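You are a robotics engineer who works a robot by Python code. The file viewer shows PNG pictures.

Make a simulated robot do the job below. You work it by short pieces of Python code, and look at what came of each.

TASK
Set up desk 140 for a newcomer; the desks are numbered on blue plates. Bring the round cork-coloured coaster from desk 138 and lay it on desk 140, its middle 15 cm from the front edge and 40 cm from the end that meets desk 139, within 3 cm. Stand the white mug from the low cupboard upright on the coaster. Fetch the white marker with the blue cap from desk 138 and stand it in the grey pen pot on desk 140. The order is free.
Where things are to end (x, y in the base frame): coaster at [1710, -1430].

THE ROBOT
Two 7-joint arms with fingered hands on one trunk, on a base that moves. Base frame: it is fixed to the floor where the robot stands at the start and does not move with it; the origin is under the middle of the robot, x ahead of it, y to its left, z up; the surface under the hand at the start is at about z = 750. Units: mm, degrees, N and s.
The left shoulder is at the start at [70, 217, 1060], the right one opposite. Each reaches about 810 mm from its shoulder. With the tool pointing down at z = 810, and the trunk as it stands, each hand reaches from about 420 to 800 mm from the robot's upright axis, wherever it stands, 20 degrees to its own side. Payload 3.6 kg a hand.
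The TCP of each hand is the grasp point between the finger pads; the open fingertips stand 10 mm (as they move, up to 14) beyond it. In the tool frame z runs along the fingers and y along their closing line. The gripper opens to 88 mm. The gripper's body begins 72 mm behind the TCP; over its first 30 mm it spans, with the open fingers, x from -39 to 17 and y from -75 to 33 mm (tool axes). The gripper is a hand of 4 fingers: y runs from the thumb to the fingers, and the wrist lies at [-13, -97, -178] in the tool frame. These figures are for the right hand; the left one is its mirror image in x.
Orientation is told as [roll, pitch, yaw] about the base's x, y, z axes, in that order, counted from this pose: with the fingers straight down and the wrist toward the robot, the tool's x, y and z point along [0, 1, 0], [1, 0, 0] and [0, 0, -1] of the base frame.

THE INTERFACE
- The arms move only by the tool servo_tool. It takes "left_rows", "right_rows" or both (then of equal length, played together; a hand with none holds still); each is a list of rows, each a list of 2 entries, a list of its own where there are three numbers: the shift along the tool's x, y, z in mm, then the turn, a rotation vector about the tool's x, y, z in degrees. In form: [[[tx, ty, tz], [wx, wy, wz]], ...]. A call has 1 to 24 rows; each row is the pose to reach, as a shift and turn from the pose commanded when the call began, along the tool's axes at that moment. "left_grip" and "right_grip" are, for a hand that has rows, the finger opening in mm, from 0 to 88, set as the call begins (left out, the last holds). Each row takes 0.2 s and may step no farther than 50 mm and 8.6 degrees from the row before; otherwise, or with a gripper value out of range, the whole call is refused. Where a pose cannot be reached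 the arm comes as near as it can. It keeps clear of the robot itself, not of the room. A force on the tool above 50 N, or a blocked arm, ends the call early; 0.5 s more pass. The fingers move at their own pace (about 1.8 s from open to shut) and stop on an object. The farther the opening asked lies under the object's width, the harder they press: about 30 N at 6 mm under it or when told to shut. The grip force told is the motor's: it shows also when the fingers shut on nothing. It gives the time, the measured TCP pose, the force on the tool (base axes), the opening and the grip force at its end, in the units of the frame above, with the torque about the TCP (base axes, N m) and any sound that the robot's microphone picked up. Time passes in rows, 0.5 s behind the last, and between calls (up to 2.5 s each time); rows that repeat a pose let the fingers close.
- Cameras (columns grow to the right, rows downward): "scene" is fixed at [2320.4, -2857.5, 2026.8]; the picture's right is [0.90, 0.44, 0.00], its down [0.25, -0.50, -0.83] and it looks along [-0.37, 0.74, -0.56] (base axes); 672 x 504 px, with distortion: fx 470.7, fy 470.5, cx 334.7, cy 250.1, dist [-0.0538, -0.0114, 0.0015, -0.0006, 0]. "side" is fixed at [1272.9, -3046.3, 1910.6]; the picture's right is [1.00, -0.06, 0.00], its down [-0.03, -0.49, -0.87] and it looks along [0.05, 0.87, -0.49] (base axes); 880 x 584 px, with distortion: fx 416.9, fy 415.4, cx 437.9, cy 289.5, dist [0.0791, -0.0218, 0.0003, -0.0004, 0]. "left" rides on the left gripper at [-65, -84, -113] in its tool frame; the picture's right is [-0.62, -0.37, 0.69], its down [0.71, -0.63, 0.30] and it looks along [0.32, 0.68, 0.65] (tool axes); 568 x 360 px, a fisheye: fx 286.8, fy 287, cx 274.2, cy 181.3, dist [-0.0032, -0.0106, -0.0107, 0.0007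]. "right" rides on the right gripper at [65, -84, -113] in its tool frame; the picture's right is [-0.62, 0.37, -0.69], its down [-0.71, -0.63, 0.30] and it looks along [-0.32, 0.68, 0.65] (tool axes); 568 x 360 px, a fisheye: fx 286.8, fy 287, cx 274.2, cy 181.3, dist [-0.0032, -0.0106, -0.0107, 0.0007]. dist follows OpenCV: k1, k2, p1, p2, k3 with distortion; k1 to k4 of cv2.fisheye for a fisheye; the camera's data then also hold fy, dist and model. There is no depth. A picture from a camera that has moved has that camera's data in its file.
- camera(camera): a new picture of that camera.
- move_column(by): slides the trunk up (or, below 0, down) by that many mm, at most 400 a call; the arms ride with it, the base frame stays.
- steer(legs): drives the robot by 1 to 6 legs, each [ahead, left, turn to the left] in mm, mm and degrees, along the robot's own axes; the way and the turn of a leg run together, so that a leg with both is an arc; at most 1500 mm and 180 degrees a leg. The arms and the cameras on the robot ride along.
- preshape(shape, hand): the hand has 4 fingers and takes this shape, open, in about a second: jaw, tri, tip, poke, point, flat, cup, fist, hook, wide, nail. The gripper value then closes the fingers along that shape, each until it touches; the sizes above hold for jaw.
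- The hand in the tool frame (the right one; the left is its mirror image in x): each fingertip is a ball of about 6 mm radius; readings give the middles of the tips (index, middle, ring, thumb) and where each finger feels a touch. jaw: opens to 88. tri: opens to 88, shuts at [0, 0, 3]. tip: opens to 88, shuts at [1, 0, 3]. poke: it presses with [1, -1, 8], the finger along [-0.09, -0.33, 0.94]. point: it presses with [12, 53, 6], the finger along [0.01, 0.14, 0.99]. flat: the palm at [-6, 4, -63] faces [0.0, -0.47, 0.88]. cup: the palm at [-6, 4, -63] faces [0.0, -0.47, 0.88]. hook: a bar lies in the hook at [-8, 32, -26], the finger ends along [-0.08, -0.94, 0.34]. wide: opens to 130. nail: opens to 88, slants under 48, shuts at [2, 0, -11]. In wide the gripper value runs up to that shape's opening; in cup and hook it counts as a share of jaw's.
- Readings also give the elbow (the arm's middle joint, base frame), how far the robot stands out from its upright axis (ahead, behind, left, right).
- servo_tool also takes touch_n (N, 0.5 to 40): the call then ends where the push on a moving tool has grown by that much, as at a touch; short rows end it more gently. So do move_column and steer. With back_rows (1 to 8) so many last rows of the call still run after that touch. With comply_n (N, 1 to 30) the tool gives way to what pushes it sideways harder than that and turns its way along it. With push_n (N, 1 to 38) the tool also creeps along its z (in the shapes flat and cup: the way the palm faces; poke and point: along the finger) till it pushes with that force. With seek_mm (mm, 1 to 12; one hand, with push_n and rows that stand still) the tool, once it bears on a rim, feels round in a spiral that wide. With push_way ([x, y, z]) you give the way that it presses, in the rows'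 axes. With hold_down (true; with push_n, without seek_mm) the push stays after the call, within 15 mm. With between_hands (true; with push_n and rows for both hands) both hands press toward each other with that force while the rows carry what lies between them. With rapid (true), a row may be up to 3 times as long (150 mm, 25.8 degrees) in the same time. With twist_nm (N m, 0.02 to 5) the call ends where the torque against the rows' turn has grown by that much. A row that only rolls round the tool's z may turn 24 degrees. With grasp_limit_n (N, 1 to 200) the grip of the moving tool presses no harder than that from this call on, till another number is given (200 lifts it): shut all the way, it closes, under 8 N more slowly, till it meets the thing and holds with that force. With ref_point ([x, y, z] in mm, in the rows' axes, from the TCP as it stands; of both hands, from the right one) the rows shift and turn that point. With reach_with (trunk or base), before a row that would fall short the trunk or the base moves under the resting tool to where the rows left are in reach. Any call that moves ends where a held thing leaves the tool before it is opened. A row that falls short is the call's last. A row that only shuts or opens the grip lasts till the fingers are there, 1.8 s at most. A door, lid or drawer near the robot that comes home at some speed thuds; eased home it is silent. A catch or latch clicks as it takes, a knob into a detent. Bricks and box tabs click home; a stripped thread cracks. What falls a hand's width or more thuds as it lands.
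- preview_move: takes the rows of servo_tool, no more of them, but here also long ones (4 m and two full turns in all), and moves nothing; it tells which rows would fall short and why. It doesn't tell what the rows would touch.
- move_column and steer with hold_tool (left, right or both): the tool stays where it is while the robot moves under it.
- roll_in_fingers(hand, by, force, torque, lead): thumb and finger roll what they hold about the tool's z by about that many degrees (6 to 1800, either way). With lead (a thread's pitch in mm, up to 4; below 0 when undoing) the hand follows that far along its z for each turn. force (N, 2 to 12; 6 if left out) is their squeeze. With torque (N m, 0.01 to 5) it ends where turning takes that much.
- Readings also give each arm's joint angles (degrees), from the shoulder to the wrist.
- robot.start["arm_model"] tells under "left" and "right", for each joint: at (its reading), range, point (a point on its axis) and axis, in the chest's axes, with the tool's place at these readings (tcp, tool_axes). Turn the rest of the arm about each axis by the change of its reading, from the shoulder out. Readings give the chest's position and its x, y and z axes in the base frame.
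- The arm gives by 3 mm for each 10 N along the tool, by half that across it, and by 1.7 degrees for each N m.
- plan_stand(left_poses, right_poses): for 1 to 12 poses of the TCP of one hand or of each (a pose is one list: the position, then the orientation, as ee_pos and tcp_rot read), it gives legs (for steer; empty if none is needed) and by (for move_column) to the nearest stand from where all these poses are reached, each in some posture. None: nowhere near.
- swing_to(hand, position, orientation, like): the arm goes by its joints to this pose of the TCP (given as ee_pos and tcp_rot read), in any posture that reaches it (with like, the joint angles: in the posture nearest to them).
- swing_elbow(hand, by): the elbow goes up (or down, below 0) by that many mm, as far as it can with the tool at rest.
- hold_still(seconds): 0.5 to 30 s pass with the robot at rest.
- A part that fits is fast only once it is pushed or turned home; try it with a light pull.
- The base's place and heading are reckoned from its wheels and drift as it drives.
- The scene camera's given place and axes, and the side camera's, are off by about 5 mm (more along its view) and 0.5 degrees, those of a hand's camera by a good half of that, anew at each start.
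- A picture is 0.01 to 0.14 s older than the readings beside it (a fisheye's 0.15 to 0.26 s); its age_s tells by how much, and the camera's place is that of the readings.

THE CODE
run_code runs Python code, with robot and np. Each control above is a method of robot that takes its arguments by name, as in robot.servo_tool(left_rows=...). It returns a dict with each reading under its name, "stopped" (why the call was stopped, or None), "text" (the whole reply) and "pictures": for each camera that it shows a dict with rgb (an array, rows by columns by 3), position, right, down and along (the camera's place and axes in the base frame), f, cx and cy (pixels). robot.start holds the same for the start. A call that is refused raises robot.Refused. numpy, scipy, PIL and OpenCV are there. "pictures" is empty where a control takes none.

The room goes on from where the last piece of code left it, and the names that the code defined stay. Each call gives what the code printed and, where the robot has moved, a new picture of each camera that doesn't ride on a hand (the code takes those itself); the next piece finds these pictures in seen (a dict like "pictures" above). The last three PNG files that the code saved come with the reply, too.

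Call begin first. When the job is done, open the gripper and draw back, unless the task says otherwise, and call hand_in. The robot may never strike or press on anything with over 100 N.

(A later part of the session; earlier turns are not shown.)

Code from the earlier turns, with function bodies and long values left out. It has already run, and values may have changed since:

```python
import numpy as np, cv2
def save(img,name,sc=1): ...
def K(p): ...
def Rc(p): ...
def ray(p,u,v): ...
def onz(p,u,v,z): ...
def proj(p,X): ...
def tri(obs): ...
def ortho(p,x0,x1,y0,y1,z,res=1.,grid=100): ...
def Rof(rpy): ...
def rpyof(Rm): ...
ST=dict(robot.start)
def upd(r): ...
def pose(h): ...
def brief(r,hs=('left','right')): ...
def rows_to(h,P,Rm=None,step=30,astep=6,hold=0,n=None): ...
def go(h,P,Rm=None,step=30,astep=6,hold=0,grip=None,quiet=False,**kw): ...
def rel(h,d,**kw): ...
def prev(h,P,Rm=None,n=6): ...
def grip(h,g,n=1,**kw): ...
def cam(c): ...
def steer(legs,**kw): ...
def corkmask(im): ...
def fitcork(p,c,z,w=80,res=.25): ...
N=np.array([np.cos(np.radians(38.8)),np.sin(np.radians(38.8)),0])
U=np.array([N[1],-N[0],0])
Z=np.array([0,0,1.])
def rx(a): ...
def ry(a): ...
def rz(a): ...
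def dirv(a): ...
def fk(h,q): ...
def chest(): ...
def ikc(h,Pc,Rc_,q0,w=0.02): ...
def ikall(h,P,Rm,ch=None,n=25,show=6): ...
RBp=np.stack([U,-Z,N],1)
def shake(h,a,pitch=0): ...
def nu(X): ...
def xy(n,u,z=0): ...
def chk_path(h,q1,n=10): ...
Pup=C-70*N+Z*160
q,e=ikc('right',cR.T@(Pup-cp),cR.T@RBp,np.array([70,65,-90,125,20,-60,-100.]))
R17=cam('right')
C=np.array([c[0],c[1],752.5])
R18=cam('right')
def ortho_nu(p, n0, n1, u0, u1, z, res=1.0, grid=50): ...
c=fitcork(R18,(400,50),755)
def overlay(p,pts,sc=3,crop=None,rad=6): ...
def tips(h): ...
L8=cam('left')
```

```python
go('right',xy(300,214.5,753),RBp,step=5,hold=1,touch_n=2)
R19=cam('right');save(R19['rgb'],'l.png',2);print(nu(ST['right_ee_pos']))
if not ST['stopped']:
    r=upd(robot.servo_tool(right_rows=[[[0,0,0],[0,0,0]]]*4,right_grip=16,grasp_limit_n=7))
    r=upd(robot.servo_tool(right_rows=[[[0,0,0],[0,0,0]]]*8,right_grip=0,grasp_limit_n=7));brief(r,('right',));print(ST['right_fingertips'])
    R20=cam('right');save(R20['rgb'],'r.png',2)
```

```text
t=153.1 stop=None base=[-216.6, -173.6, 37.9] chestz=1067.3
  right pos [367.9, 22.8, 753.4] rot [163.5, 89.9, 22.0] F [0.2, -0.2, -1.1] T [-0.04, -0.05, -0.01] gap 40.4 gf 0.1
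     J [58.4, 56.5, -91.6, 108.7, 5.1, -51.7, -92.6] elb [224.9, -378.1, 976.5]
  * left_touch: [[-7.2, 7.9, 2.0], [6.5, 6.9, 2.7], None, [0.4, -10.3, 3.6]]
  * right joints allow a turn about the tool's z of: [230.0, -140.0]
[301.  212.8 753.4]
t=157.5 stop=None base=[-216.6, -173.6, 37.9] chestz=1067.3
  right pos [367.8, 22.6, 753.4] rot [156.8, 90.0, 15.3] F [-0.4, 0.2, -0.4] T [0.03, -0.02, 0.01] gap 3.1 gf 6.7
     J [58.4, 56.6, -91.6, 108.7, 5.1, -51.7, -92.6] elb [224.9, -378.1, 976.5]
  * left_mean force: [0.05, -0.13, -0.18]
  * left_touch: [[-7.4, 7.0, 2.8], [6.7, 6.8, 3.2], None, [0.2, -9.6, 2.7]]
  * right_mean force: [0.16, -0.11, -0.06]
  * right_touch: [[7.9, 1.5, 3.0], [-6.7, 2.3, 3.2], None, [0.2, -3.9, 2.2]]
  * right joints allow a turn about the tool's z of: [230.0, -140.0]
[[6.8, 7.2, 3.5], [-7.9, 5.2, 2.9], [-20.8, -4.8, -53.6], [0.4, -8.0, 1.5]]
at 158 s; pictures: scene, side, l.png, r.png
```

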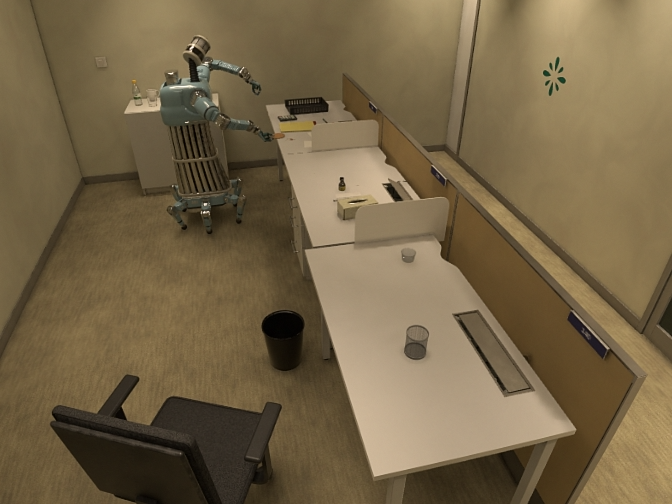

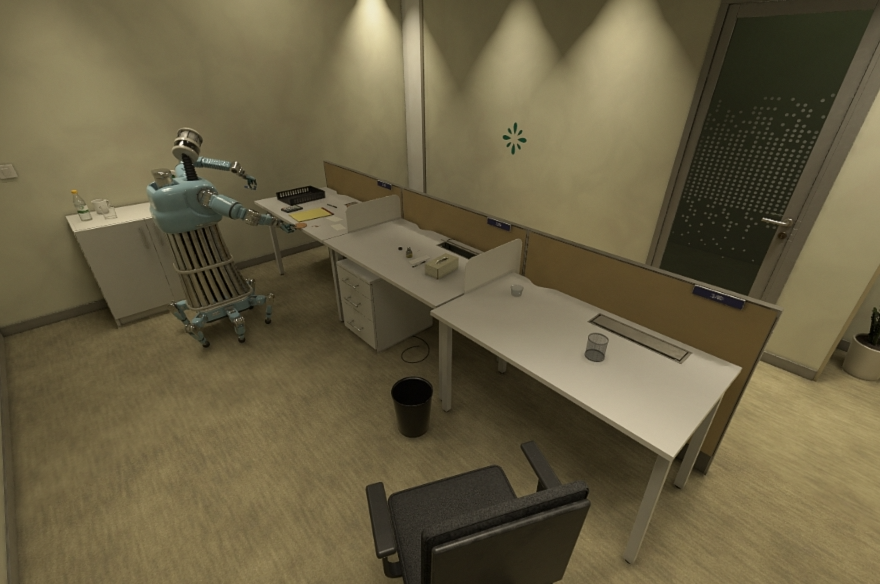

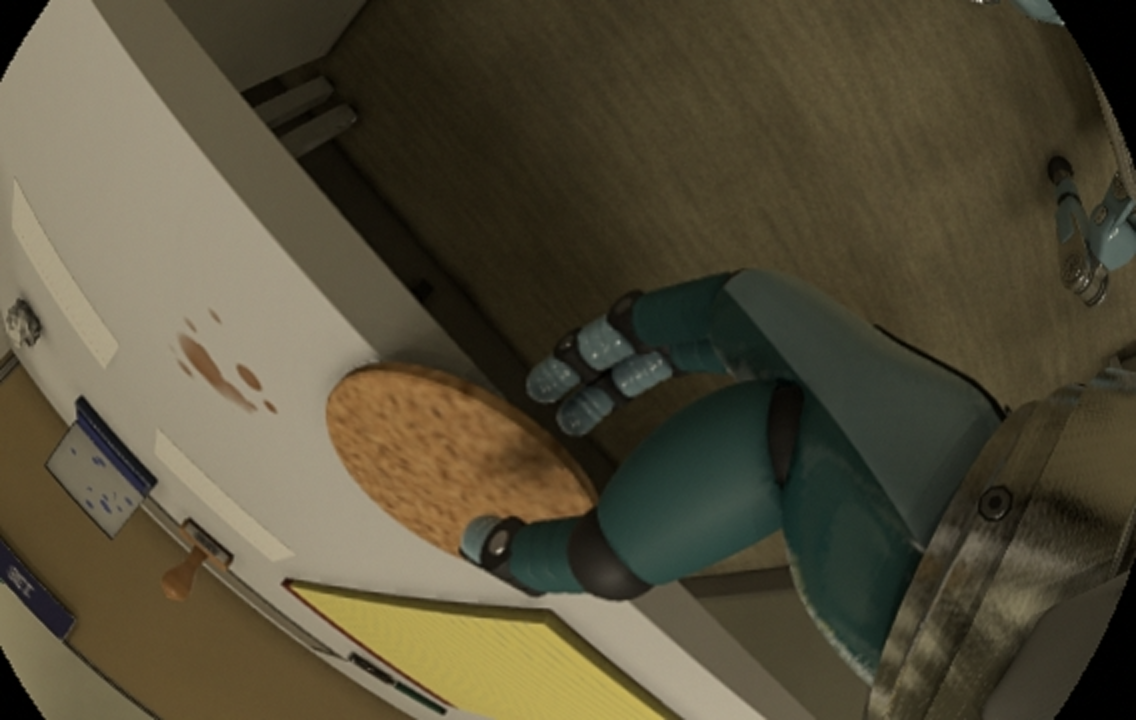

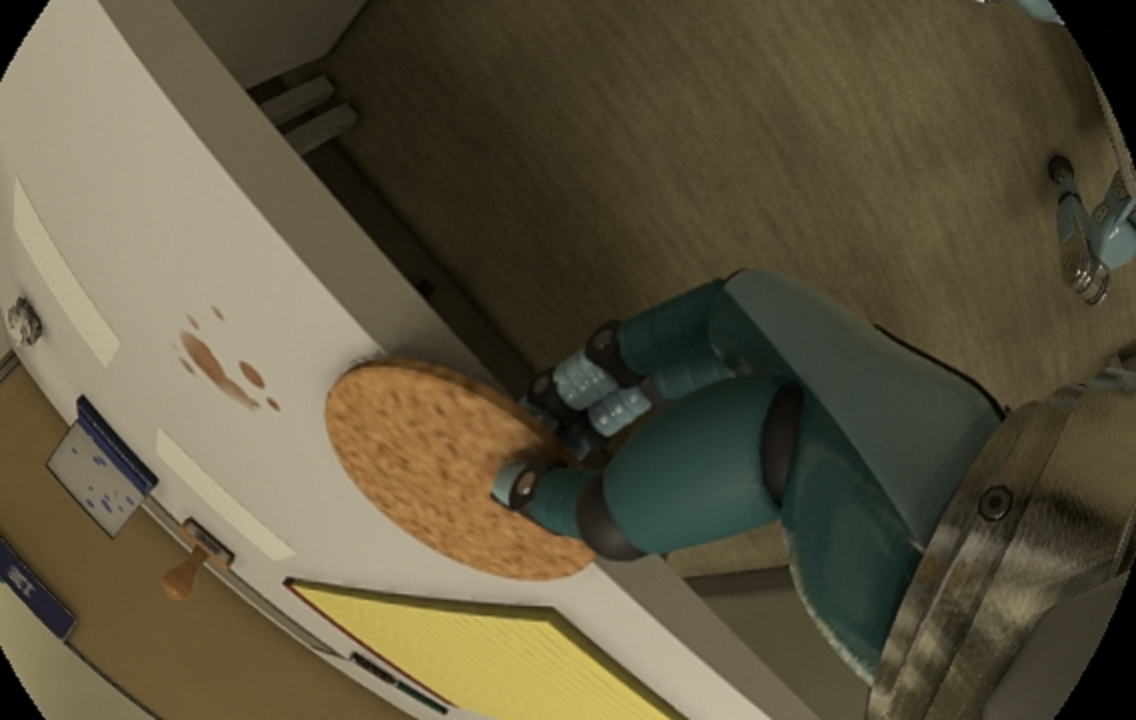

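```python
r=upd(robot.servo_tool(right_rows=[[[0,0,0],[0,0,0]]]*4,right_grip=0,grasp_limit_n=14));brief(r,('right',))
rel('right',Z*20,step=3,hold=2)
R21=cam('right');save(R21['rgb'],'l.png',2)
if not ST['stopped']:
    rel('right',Z*90,step=12,hold=2)
    R22=cam('right');save(R22['rgb'],'r.png',2)
```

```text
t=158.4 stop=None base=[-216.6, -173.6, 37.9] chestz=1067.3
  right pos [367.8, 22.6, 753.4] rot [153.3, 89.9, 11.7] F [-0.5, -0.4, -0.2] T [-0.04, 0.0, -0.01] gap 3.1 gf 14.1
     J [58.4, 56.6, -91.6, 108.7, 5.1, -51.8, -92.6] elb [224.9, -378.1, 976.5]
  * left_mean force: [0.12, 0.27, -0.34]
  * left_touch: [[-6.7, 6.9, 2.6], [6.8, 6.0, 3.0], None, [-0.7, -9.9, 1.4]]
  * right_mean force: [0.01, -0.07, -0.32]
  * right_touch: [[6.8, 3.4, 2.6], [-5.7, 1.6, 3.1], None, [-0.1, -3.9, 1.9]]
  * right joints allow a turn about the tool's z of: [230.0, -140.0]
t=160.5 stop=None base=[-216.6, -173.6, 37.9] chestz=1067.3
  right pos [368.1, 22.3, 772.7] rot [170.0, 90.0, 28.6] F [-0.4, 0.1, 0.6] T [-0.03, -0.01, 0.02] gap 3.4 gf 13.9
     J [60.1, 58.1, -90.8, 111.4, 8.0, -53.0, -94.7] elb [221.3, -383.3, 982.4]
  * left_mean force: [-0.03, -0.04, -0.01]
  * left_touch: [[-7.9, 6.4, 2.1], [8.2, 6.3, 2.6], None, [1.2, -10.2, 2.4]]
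  * right_mean force: [-0.29, -0.23, 0.13]
  * right_touch: [[6.7, 2.6, 2.8], [-8.4, 1.6, 3.3], None, [-0.3, -3.6, 2.8]]
  * right joints allow a turn about the tool's z of: [230.0, -140.0]
t=162.5 stop=None base=[-216.6, -173.6, 37.9] chestz=1067.3
  right pos [368.9, 21.2, 862.4] rot [135.4, 90.0, -6.1] F [0.5, -1.1, -0.5] T [-0.02, 0.02, -0.04] gap 3.2 gf 14.2
     J [68.4, 63.1, -85.8, 120.4, 22.4, -59.4, -104.0] elb [228.2, -401.5, 1012.4]
  * left_mean force: [-0.14, 0.02, -0.65]
  * left_touch: [[-8.1, 5.9, 3.0], [7.3, 6.8, 2.8], None, [0.2, -9.0, 2.1]]
  * right_mean force: [-0.54, 0.13, 0.04]
  * right_touch: [[7.3, 2.2, 3.2], [-6.7, 2.3, 4.0], None, [-0.2, -4.6, 1.6]]
  * right joints allow a turn about the tool's z of: [230.0, -130.0]
at 163 s; pictures: scene, side, l.png, r.png
```

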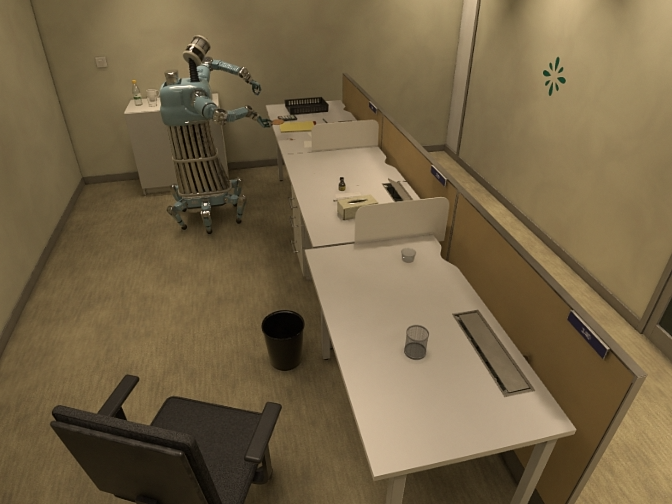

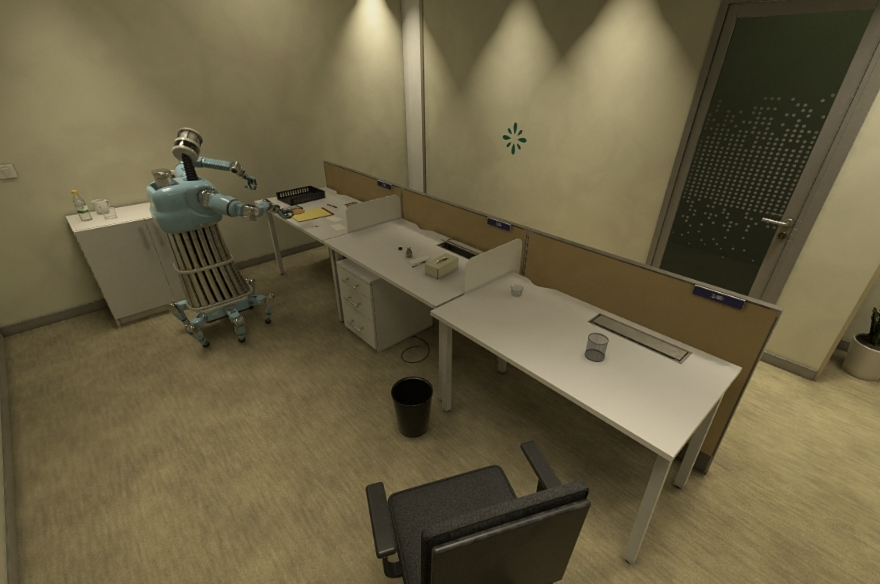

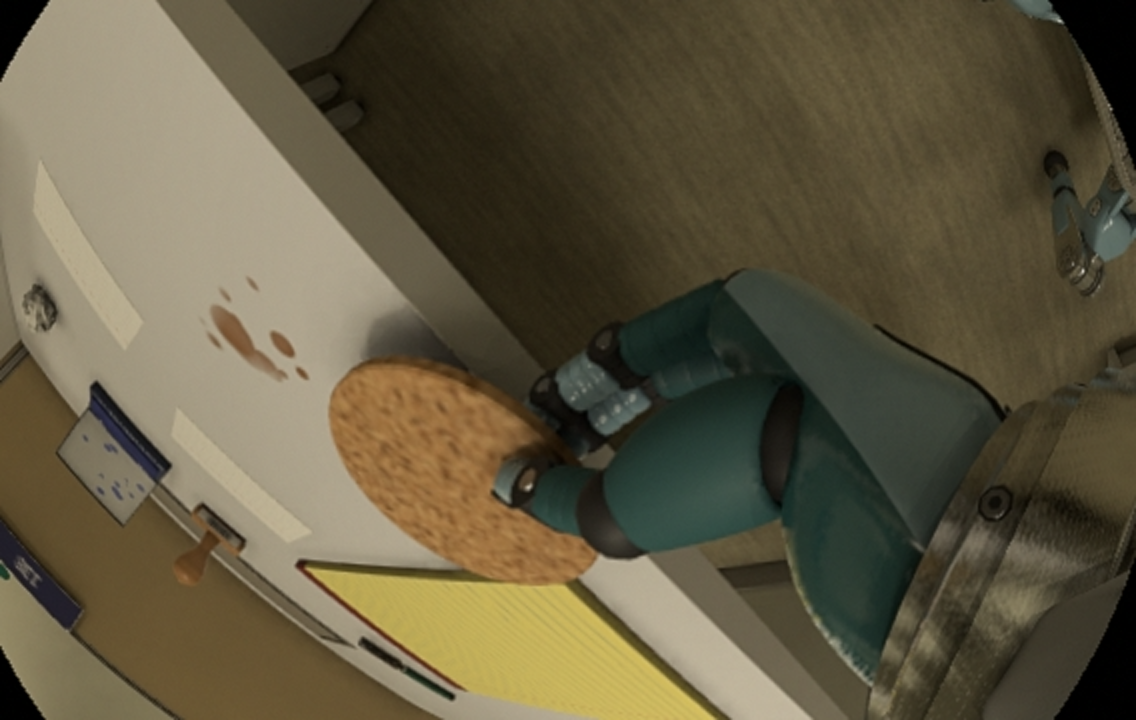

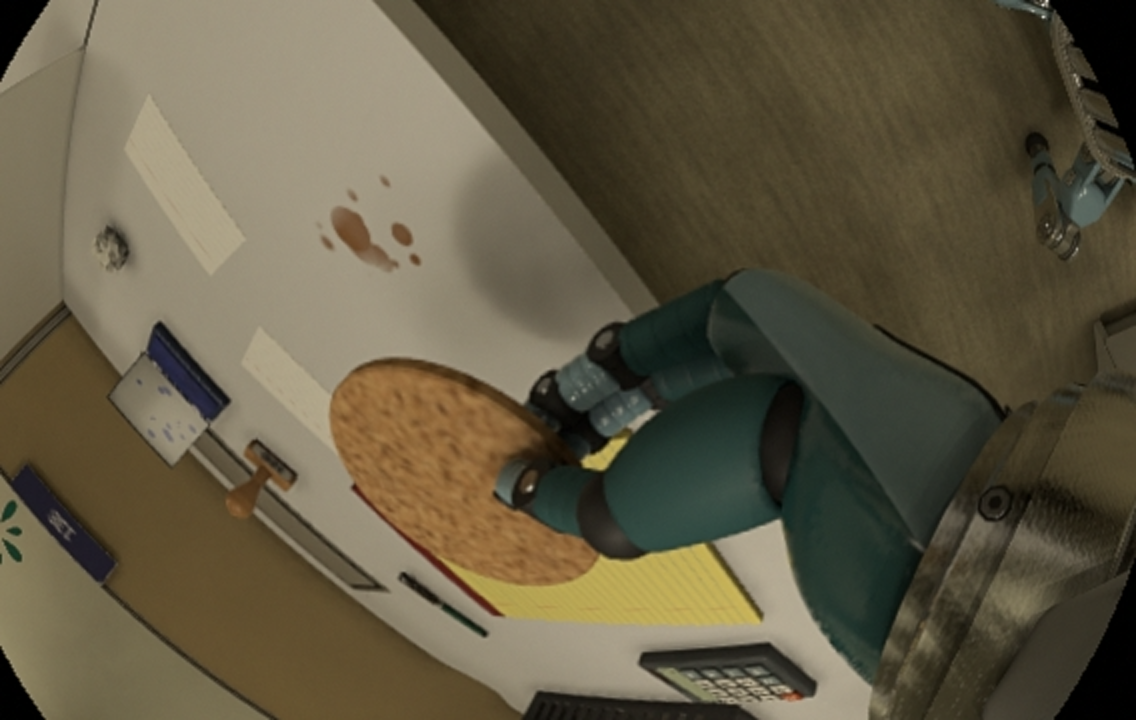

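```python
def base(): 
    b=ST['robot x, y, heading'];return np.r_[nu([b[0],b[1],0])[:2],b[2]]
def leg_to(n,u,hd):
    b=ST['robot x, y, heading'];d=xy(n,u)[:2]-np.array(b[:2]);a=np.radians(b[2])
    return [float(d@[np.cos(a),np.sin(a)]),float(d@[-np.sin(a),np.cos(a)]),float(hd-b[2])]
rel('right',Z*30,step=15)
steer([[-60,0,0],[0,-1300,0]]);print(base())
r=upd(robot.hold_still(seconds=0.5))
R23=cam('right');L9=cam('left');save(R23['rgb'],'r.png',2);save(L9['rgb'],'l.png',2)
```

```text
t=163.4 stop=None base=[-216.6, -173.6, 37.9] chestz=1067.3
  right pos [368.2, 21.1, 893.8] rot [102.5, 90.0, -38.9] F [-0.8, -0.9, -0.6] T [0.0, -0.01, -0.01] gap 3.2 gf 13.9
     J [71.1, 64.2, -83.8, 122.2, 27.2, -61.5, -106.9] elb [226.3, -402.2, 1023.5]
  * left_touch: [[-9.2, 6.5, 3.2], [6.8, 6.8, 1.8], None, [-1.5, -10.6, 2.3]]
  * right_touch: [[7.0, 3.0, 2.6], [-7.0, 2.2, 3.7], None, [-0.1, -4.0, 2.3]]
  * right joints allow a turn about the tool's z of: [230.0, -130.0]
t=180.9 stop=None base=[525.2, -1239.7, 36.0] chestz=1061.9
  left pos [760.0, -693.8, 949.9] rot [0.2, -0.2, 50.4] F [0.2, 0.2, 0.0] T [-0.03, -0.01, -0.01] gap 8.6 gf 12.1
     J [-21.0, 114.8, 24.3, 118.8, 78.0, -59.6, 63.0] elb [368.1, -784.2, 1171.3]
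  right pos [1118.1, -1068.5, 893.2] rot [-163.9, 89.8, 52.6] F [0.2, -0.1, -1.3] T [0.01, -0.02, 0.01] gap 2.2 gf 14.1
     J [75.3, 64.5, -87.4, 122.5, 28.4, -61.2, -106.0] elb [962.5, -1486.7, 1025.0]
  * left_touch: [[-7.3, 6.4, 2.9], [8.1, 6.9, 1.9], None, [0.3, -9.8, 1.9]]
  * right_touch: [[7.1, 1.6, 3.1], [-8.5, 1.5, 3.3], None, [-1.0, -3.7, 1.9]]
[593.0, 335.0, 540.0, 521.0]
[-367.5 1295.2   36. ]
at 181 s; pictures: scene, side, r.png, l.png
```

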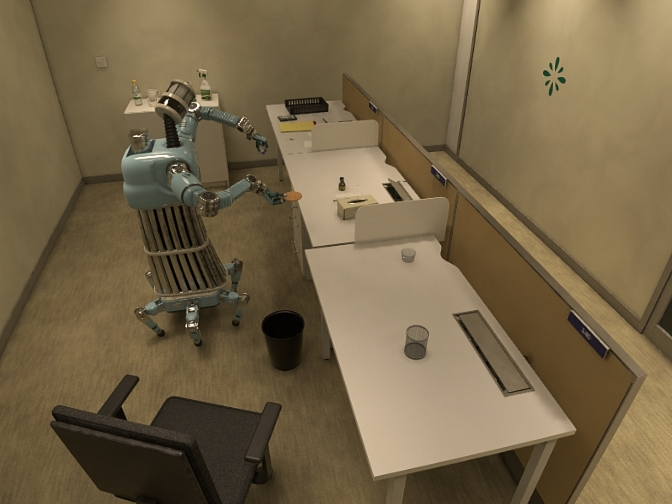

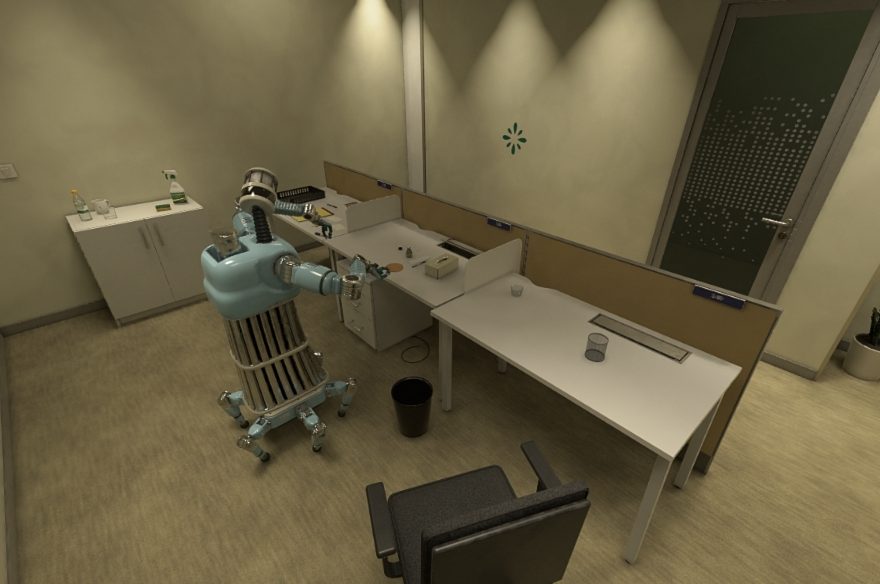

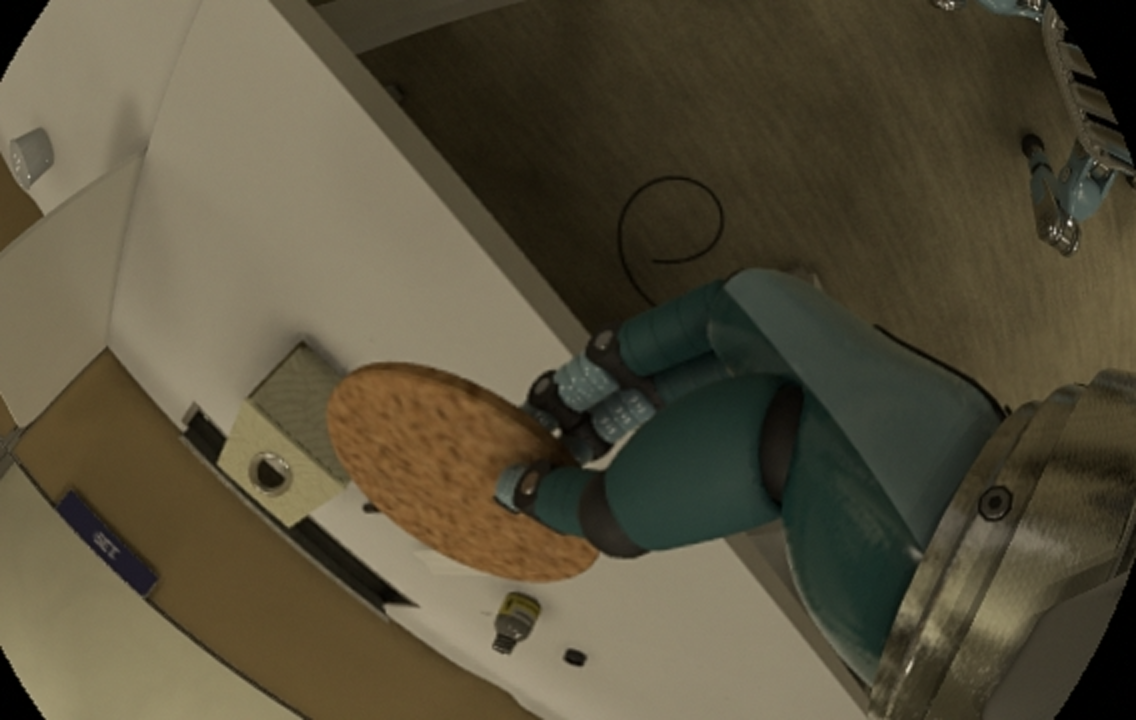

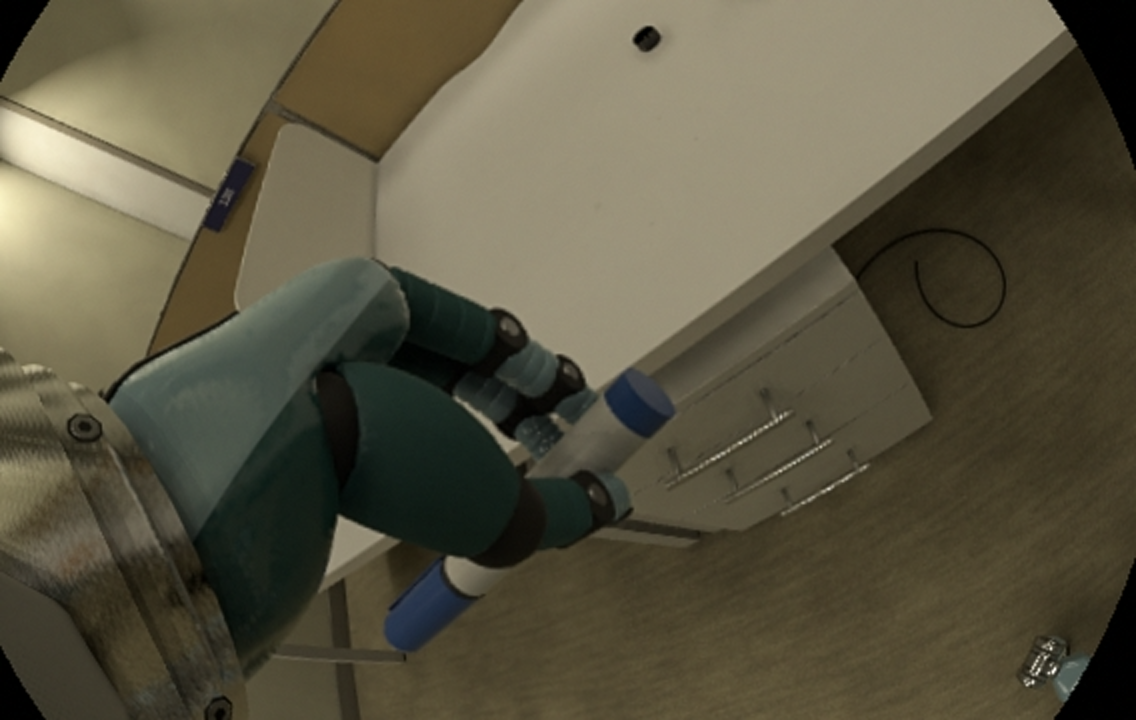

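```python
S,D=seen['scene'],seen['side']
p,Rm=pose('right');Cc=p+Rm@[0,0,34];print('coaster odo',nu(Cc),proj(S,Cc),proj(D,Cc))
X,e=tri([(S,292.5,196),(D,394.5,267.5)]);print(nu(X),e)
def ring(n,u,r,z,k=48): return [xy(n+r*np.cos(a),u+r*np.sin(a),z) for a in np.linspace(0,2*np.pi,k)]
def draw(p,rings,sc,crop):
    im=cv2.resize(p['rgb'],None,fx=sc,fy=sc,interpolation=cv2.INTER_CUBIC)
    for R_ in rings:
        uv=((proj(p,R_)+.5)*sc).round().astype(np.int32);cv2.polylines(im,[uv],False,(255,0,0),1)
    return im[crop[1]*sc:crop[3]*sc,crop[0]*sc:crop[2]*sc]
b=base()
rs=[ring(b[0],b[1],270,10),ring(b[0],b[1],315,190),ring(154,1767,110,262)]
save(draw(S,rs,5,(120,240,330,380)),'a.png');save(draw(D,rs,5,(200,340,450,480)),'b.png')
save(ortho_nu(R23,200,900,1200,1900,749.5,1,100),'c.png')
```

```text
coaster odo [ 237.2 1534.3  893. ] [[285.7 198.8]] [[393.2 271.7]]
[ 278.1 1491.2  885.6] [array([ 0. , -0.6]), array([0.1, 0.5])]
at 181 s; pictures: a.png, b.png, c.png
```

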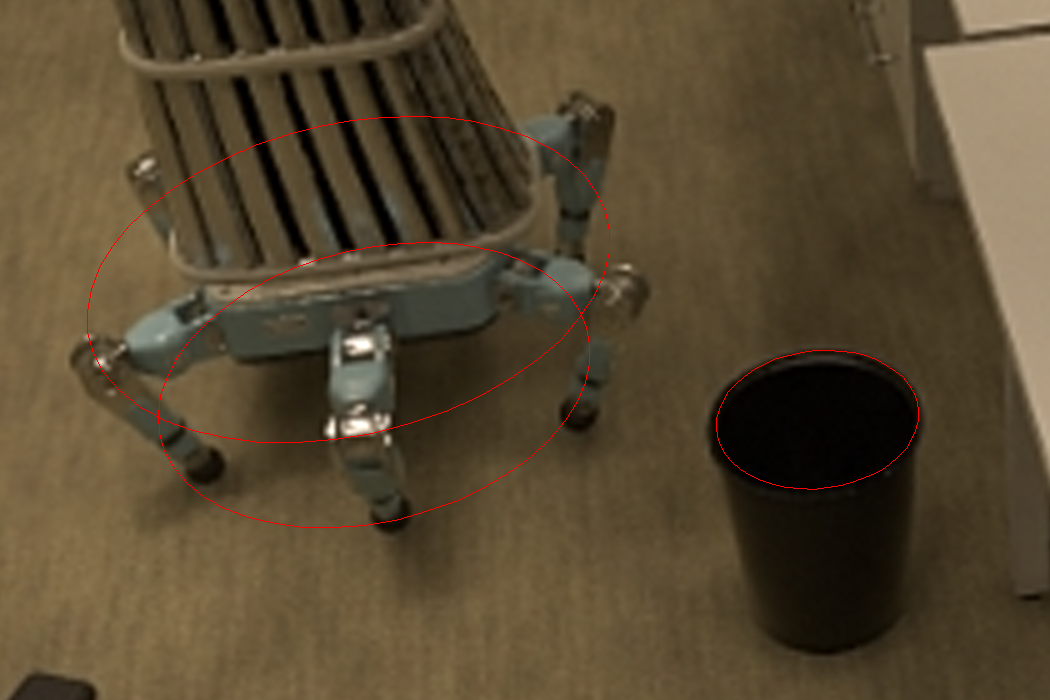

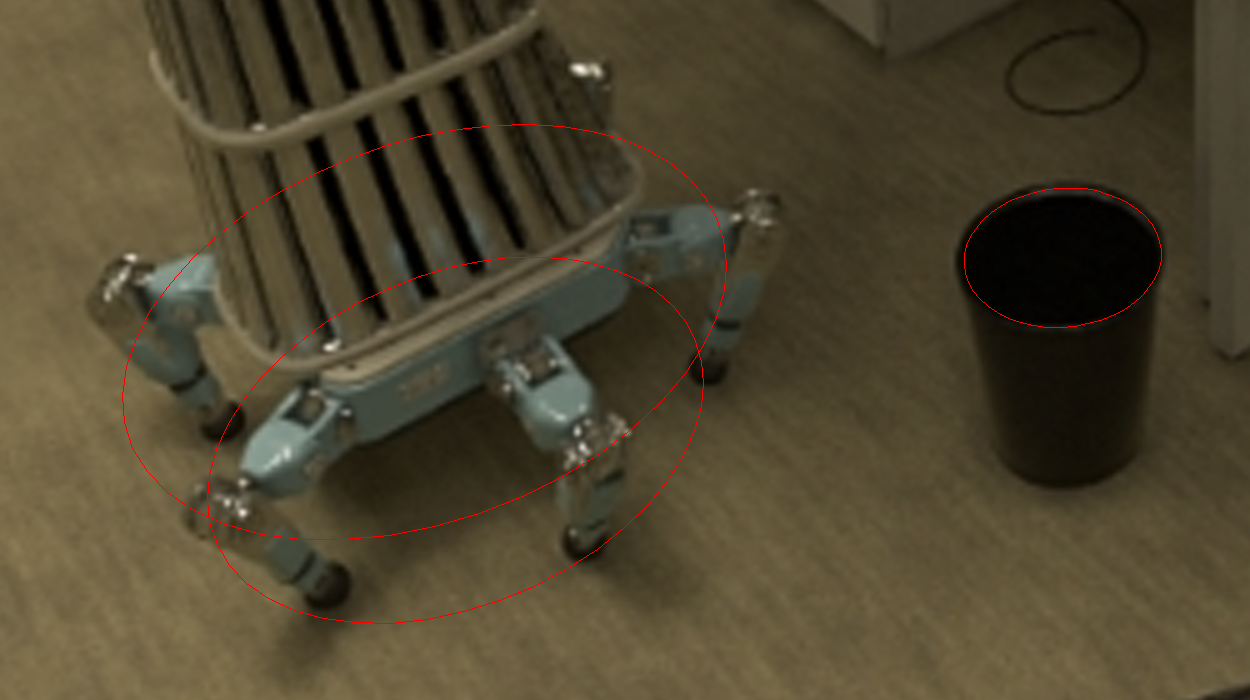

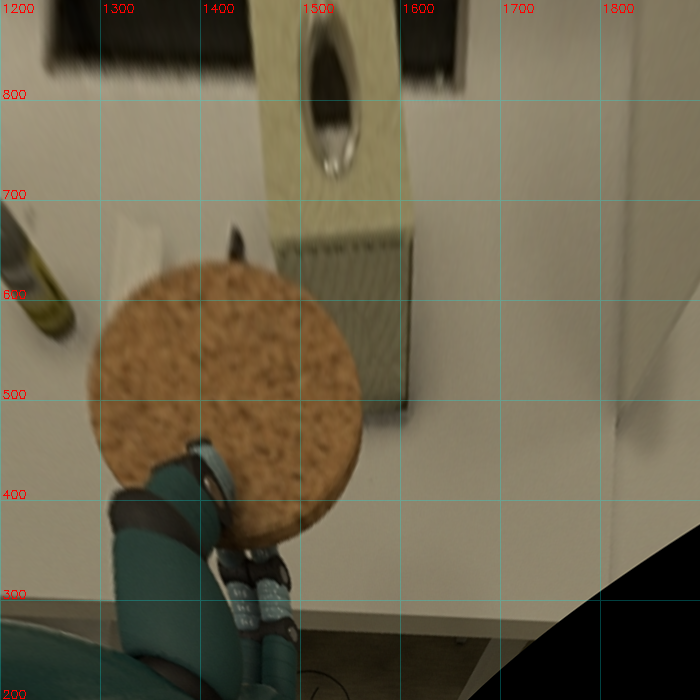

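```python
steer([[-35,0,0],[0,-575,0]]);print(base())
r=upd(robot.hold_still(seconds=0.5))
R24=cam('right');L10=cam('left');save(R24['rgb'],'r.png',2);save(L10['rgb'],'l.png',2)
save(np.hstack([ortho_nu(R24,100,900,1700,2600,749.5,1.2,100),ortho_nu(L10,100,900,1400,2100,749.5,1.2,100)]),'c.png')
```

```text
t=190.4 stop=None base=[834.2, -1725.9, 35.0] chestz=1062.3
  left pos [1070.7, -1179.1, 948.6] rot [0.2, -0.1, 49.6] F [0.3, -0.6, -0.6] T [-0.04, -0.02, 0.0] gap 8.4 gf 12.0
     J [-21.0, 114.9, 24.3, 118.7, 78.0, -59.6, 63.0] elb [681.4, -1264.0, 1172.1]
  right pos [1427.2, -1560.9, 893.6] rot [145.0, 89.9, 0.7] F [-0.7, -0.2, 0.0] T [0.0, -0.02, 0.0] gap 3.0 gf 14.1
     J [75.3, 64.5, -87.3, 122.5, 28.5, -61.2, -106.1] elb [1263.1, -1977.3, 1025.4]
  * left_touch: [[-8.4, 6.2, 2.6], [8.0, 7.2, 2.6], None, [-0.8, -10.0, 2.7]]
  * right_touch: [[7.1, 2.7, 2.9], [-8.0, 2.3, 3.1], None, [-0.7, -4.1, 1.9]]
[593.0, 317.0, 541.0, 520.0]
[-431.3 1867.8   35. ]
at 191 s; pictures: scene, side, r.png, l.png, c.png
```

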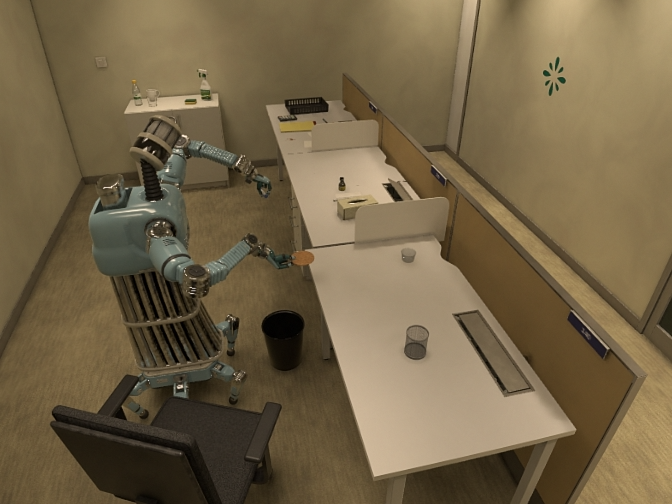

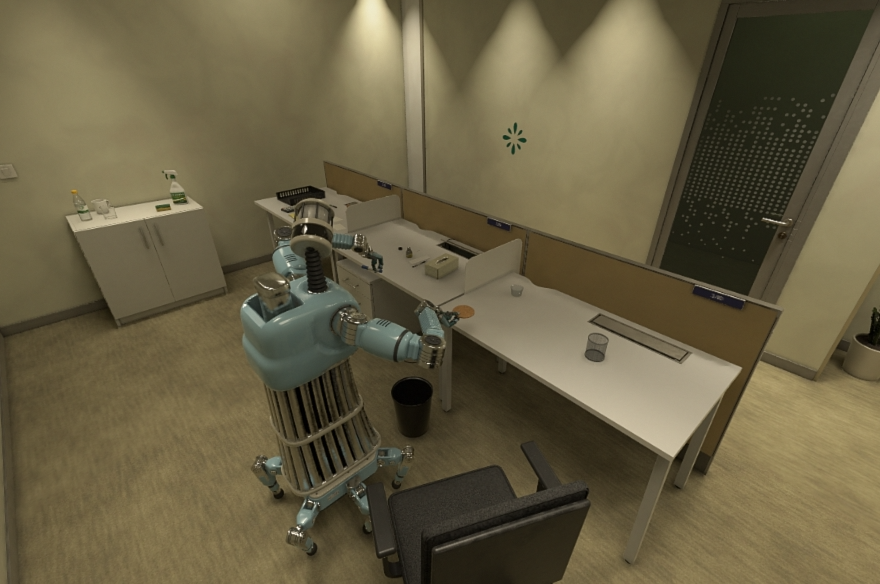

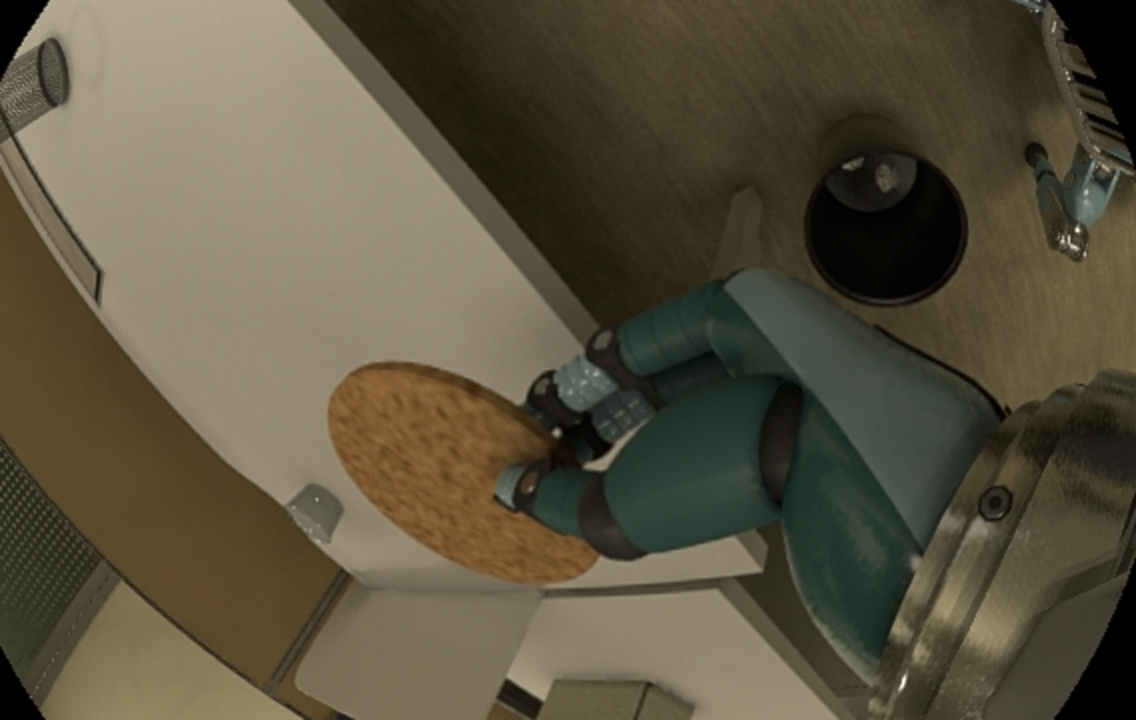

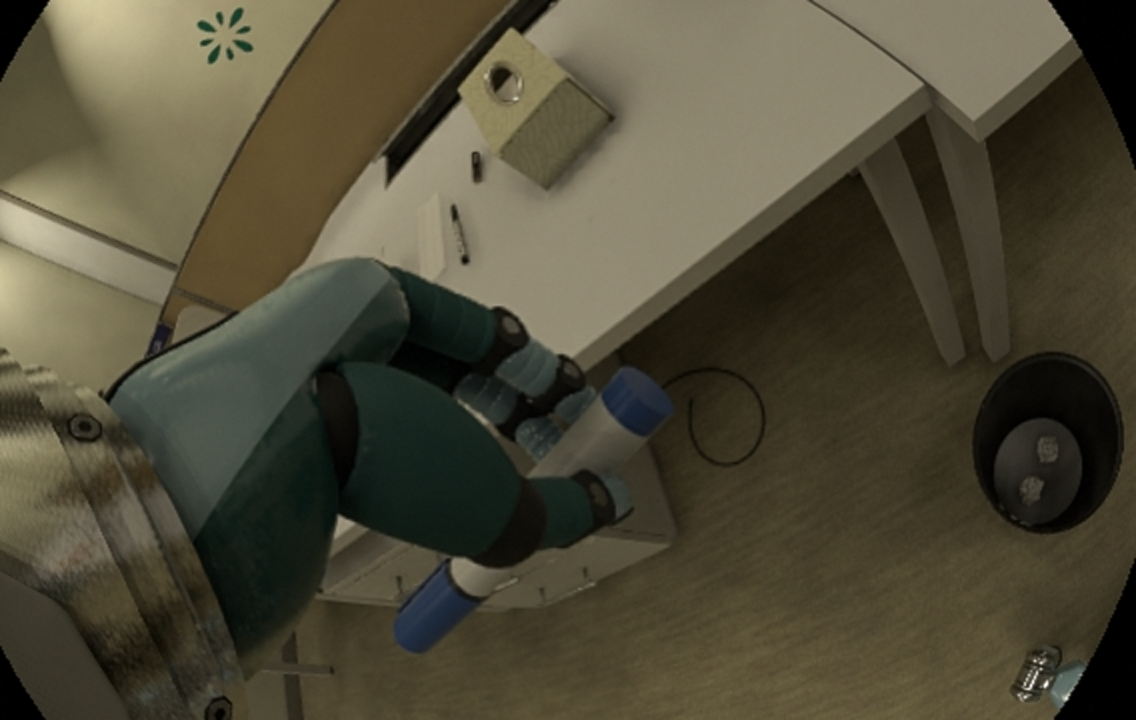

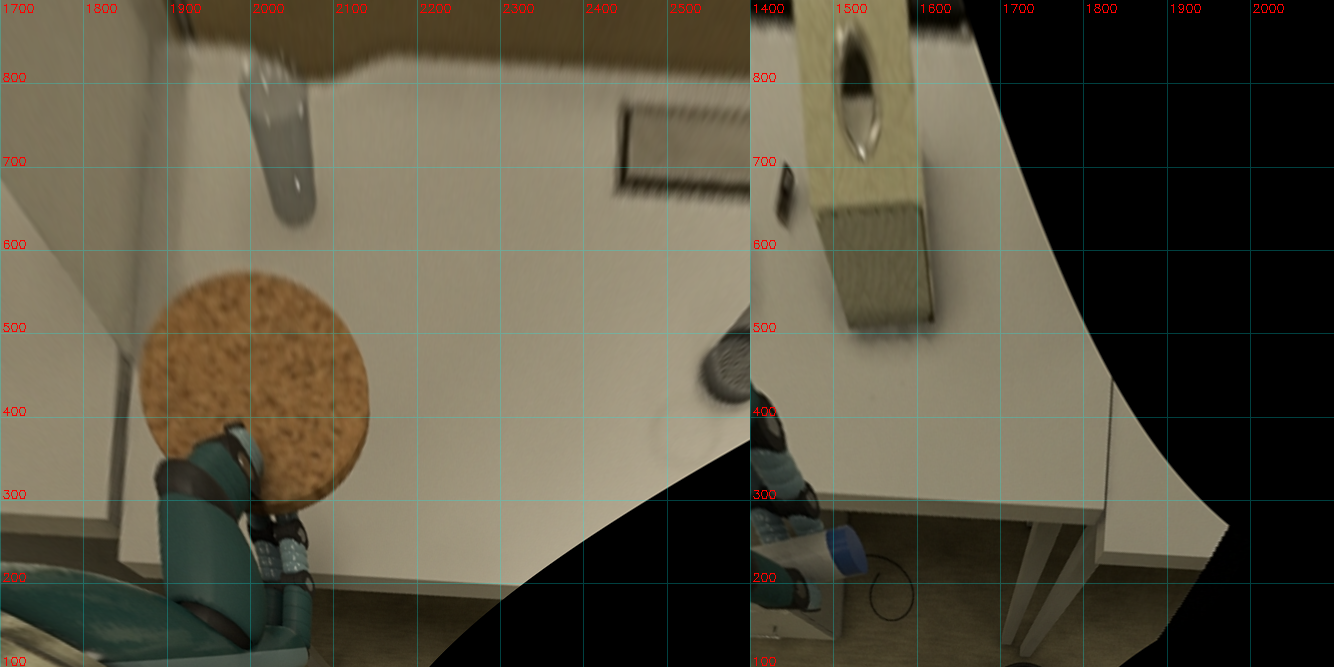

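```python
def fixR(p):
    # correct right hand camera by offset found at the fingertips
    q=dict(p);Mt=np.array([[-0.62,0.37,-0.69],[-0.71,-0.63,0.30],[-0.32,0.68,0.65]]).T
    Rt=Rc(p)@np.linalg.inv(Mt);q['position']=p['position']+Rt@np.array([1.4,-1.8,2.5]);return q
R24f=fixR(R24)
h2=lambda a,b:((a+.5)/2-.5,(b+.5)/2-.5)
for nm,a,b in [('140 corner',(762,572),(973,121)),('139 corner',(720,588),(924,83)),('tissue corner',(650,683),(569,77)),('bin paper',(886,178),(1047,450))]:
    X,e=tri([(R24f,*h2(*a)),(L10,*h2(*b))]);print(nm,nu(X),e)
save(R24['rgb'][250:340,300:420],'a.png',8);save(L10['rgb'][0:100,400:560],'b.png',7)
save(np.hstack([ortho_nu(R24f,-300,300,1550,2150,262,1,100),ortho_nu(L10,-300,300,1550,2150,262,1,100)]),'c.png')
```

```text
140 corner [ 242.2 1827.1  741.6] [array([-1. ,  0.7]), array([0.8, 1.2])]
139 corner [ 285.  1822.8  749.3] [array([-1.9,  1.4]), array([1.6, 2.3])]
tissue corner [ 520.6 1618.4  777.7] [array([-8. ,  9.5]), array([11.9, 11.5])]
bin paper [  96.7 1824.2  130.7] [array([-5.2,  3.3]), array([3.2, 5.3])]
at 191 s; pictures: a.png, b.png, c.png
```

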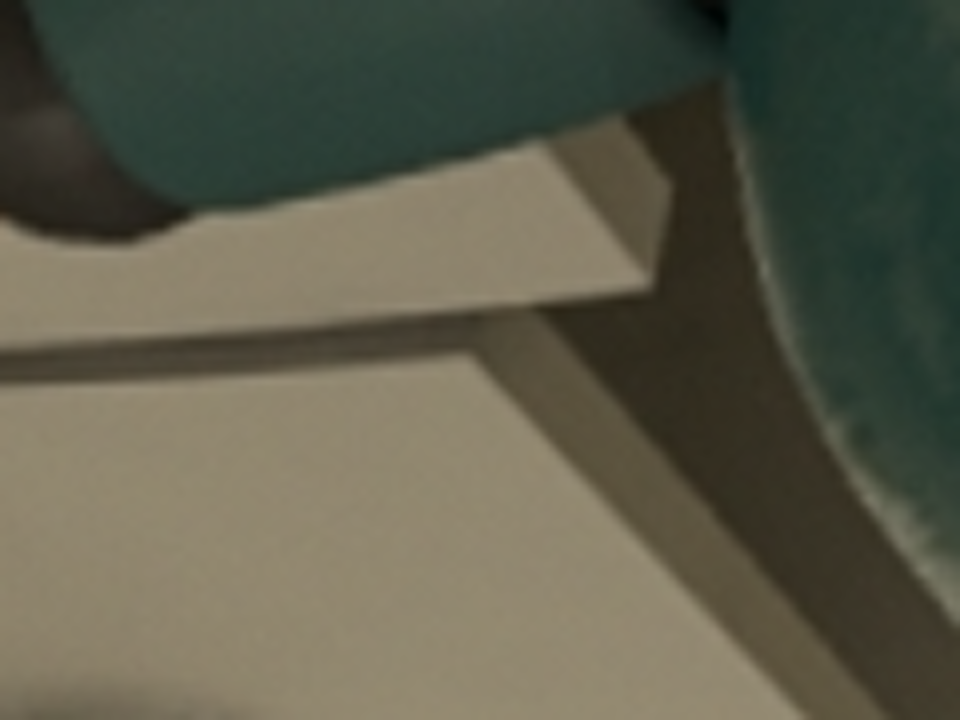

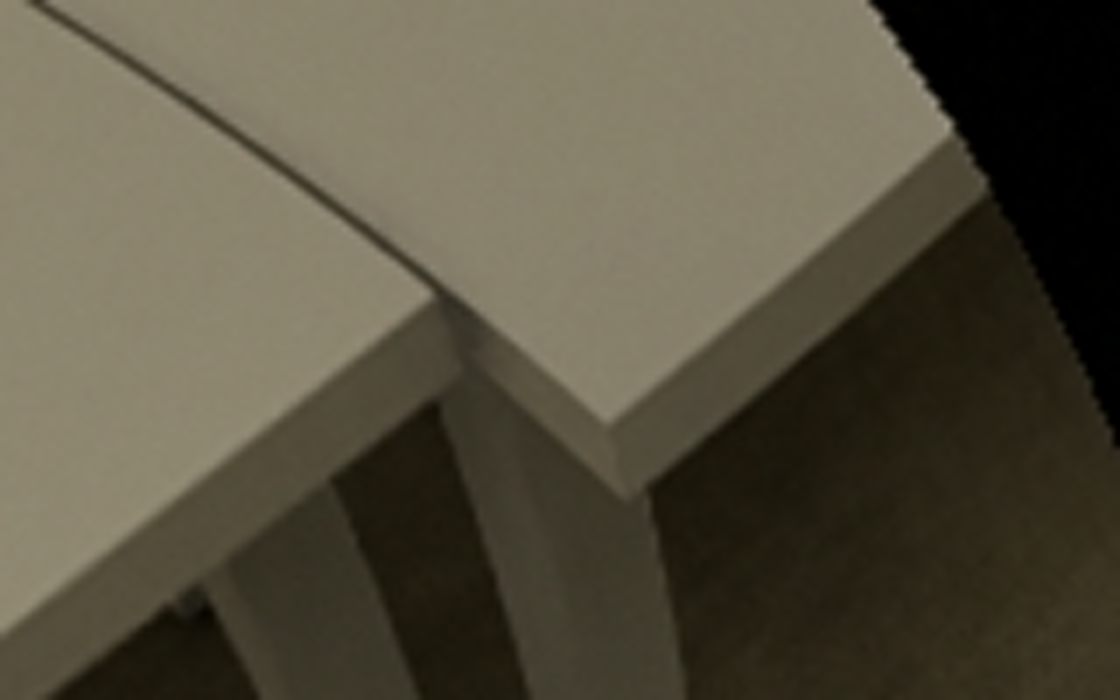

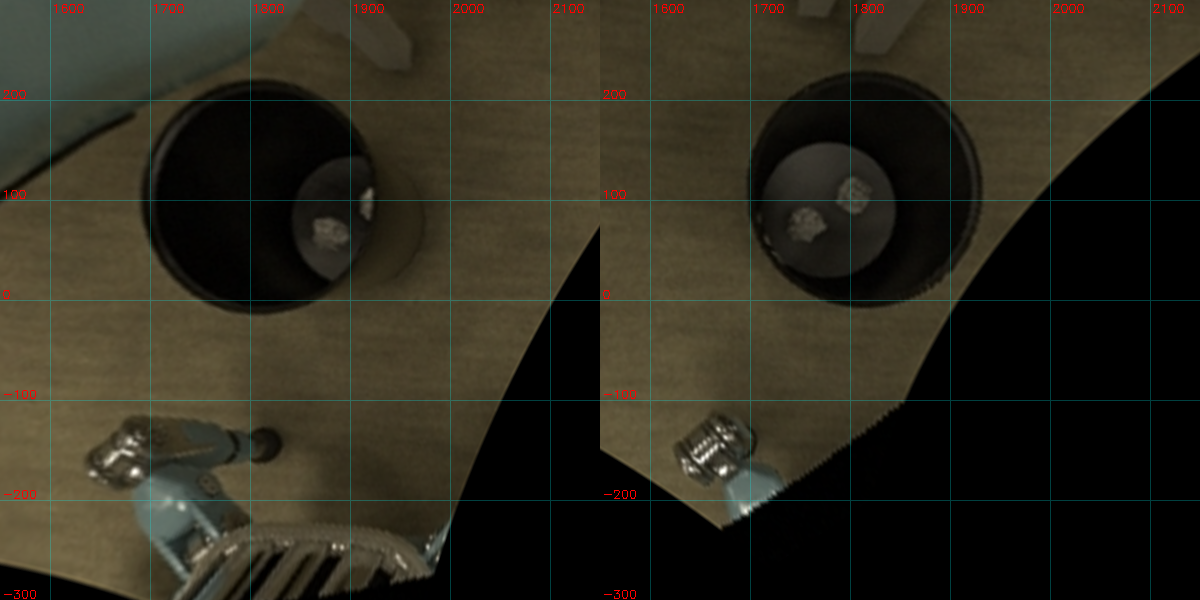

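```python
steer([[70,0,0],[0,0,14]]);print(base())
r=upd(robot.hold_still(seconds=0.5))
R25=fixR(cam('right'));L11=cam('left');save(R25['rgb'],'r.png',2)
save(ortho_nu(R25,100,900,1700,2600,741,1,100),'c.png')
```

```text
t=194.9 stop=None base=[891.7, -1689.1, 49.2] chestz=1062.9
  left pos [989.7, -1096.0, 948.9] rot [0.2, -0.1, 63.8] F [-0.2, -0.1, -0.3] T [-0.02, 0.0, -0.01] gap 8.5 gf 11.8
     J [-21.0, 114.9, 24.2, 118.8, 77.9, -59.6, 63.0] elb [632.2, -1273.8, 1172.1]
  right pos [1426.3, -1378.3, 892.9] rot [129.7, 90.1, -0.4] F [0.0, 0.0, -1.2] T [-0.02, 0.03, 0.01] gap 3.0 gf 14.3
     J [75.3, 64.5, -87.3, 122.5, 28.5, -61.2, -106.1] elb [1371.2, -1819.5, 1025.4]
  * left_touch: [[-7.7, 6.6, 3.3], [7.8, 6.9, 3.2], None, [0.2, -10.0, 1.7]]
  * right_touch: [[6.3, 1.8, 2.9], [-8.1, 2.2, 3.2], None, [-1.0, -3.7, 2.3]]
[594.0, 327.0, 541.0, 520.0]
[-363.5 1875.1   49.2]
at 195 s; pictures: scene, side, r.png, c.png
```

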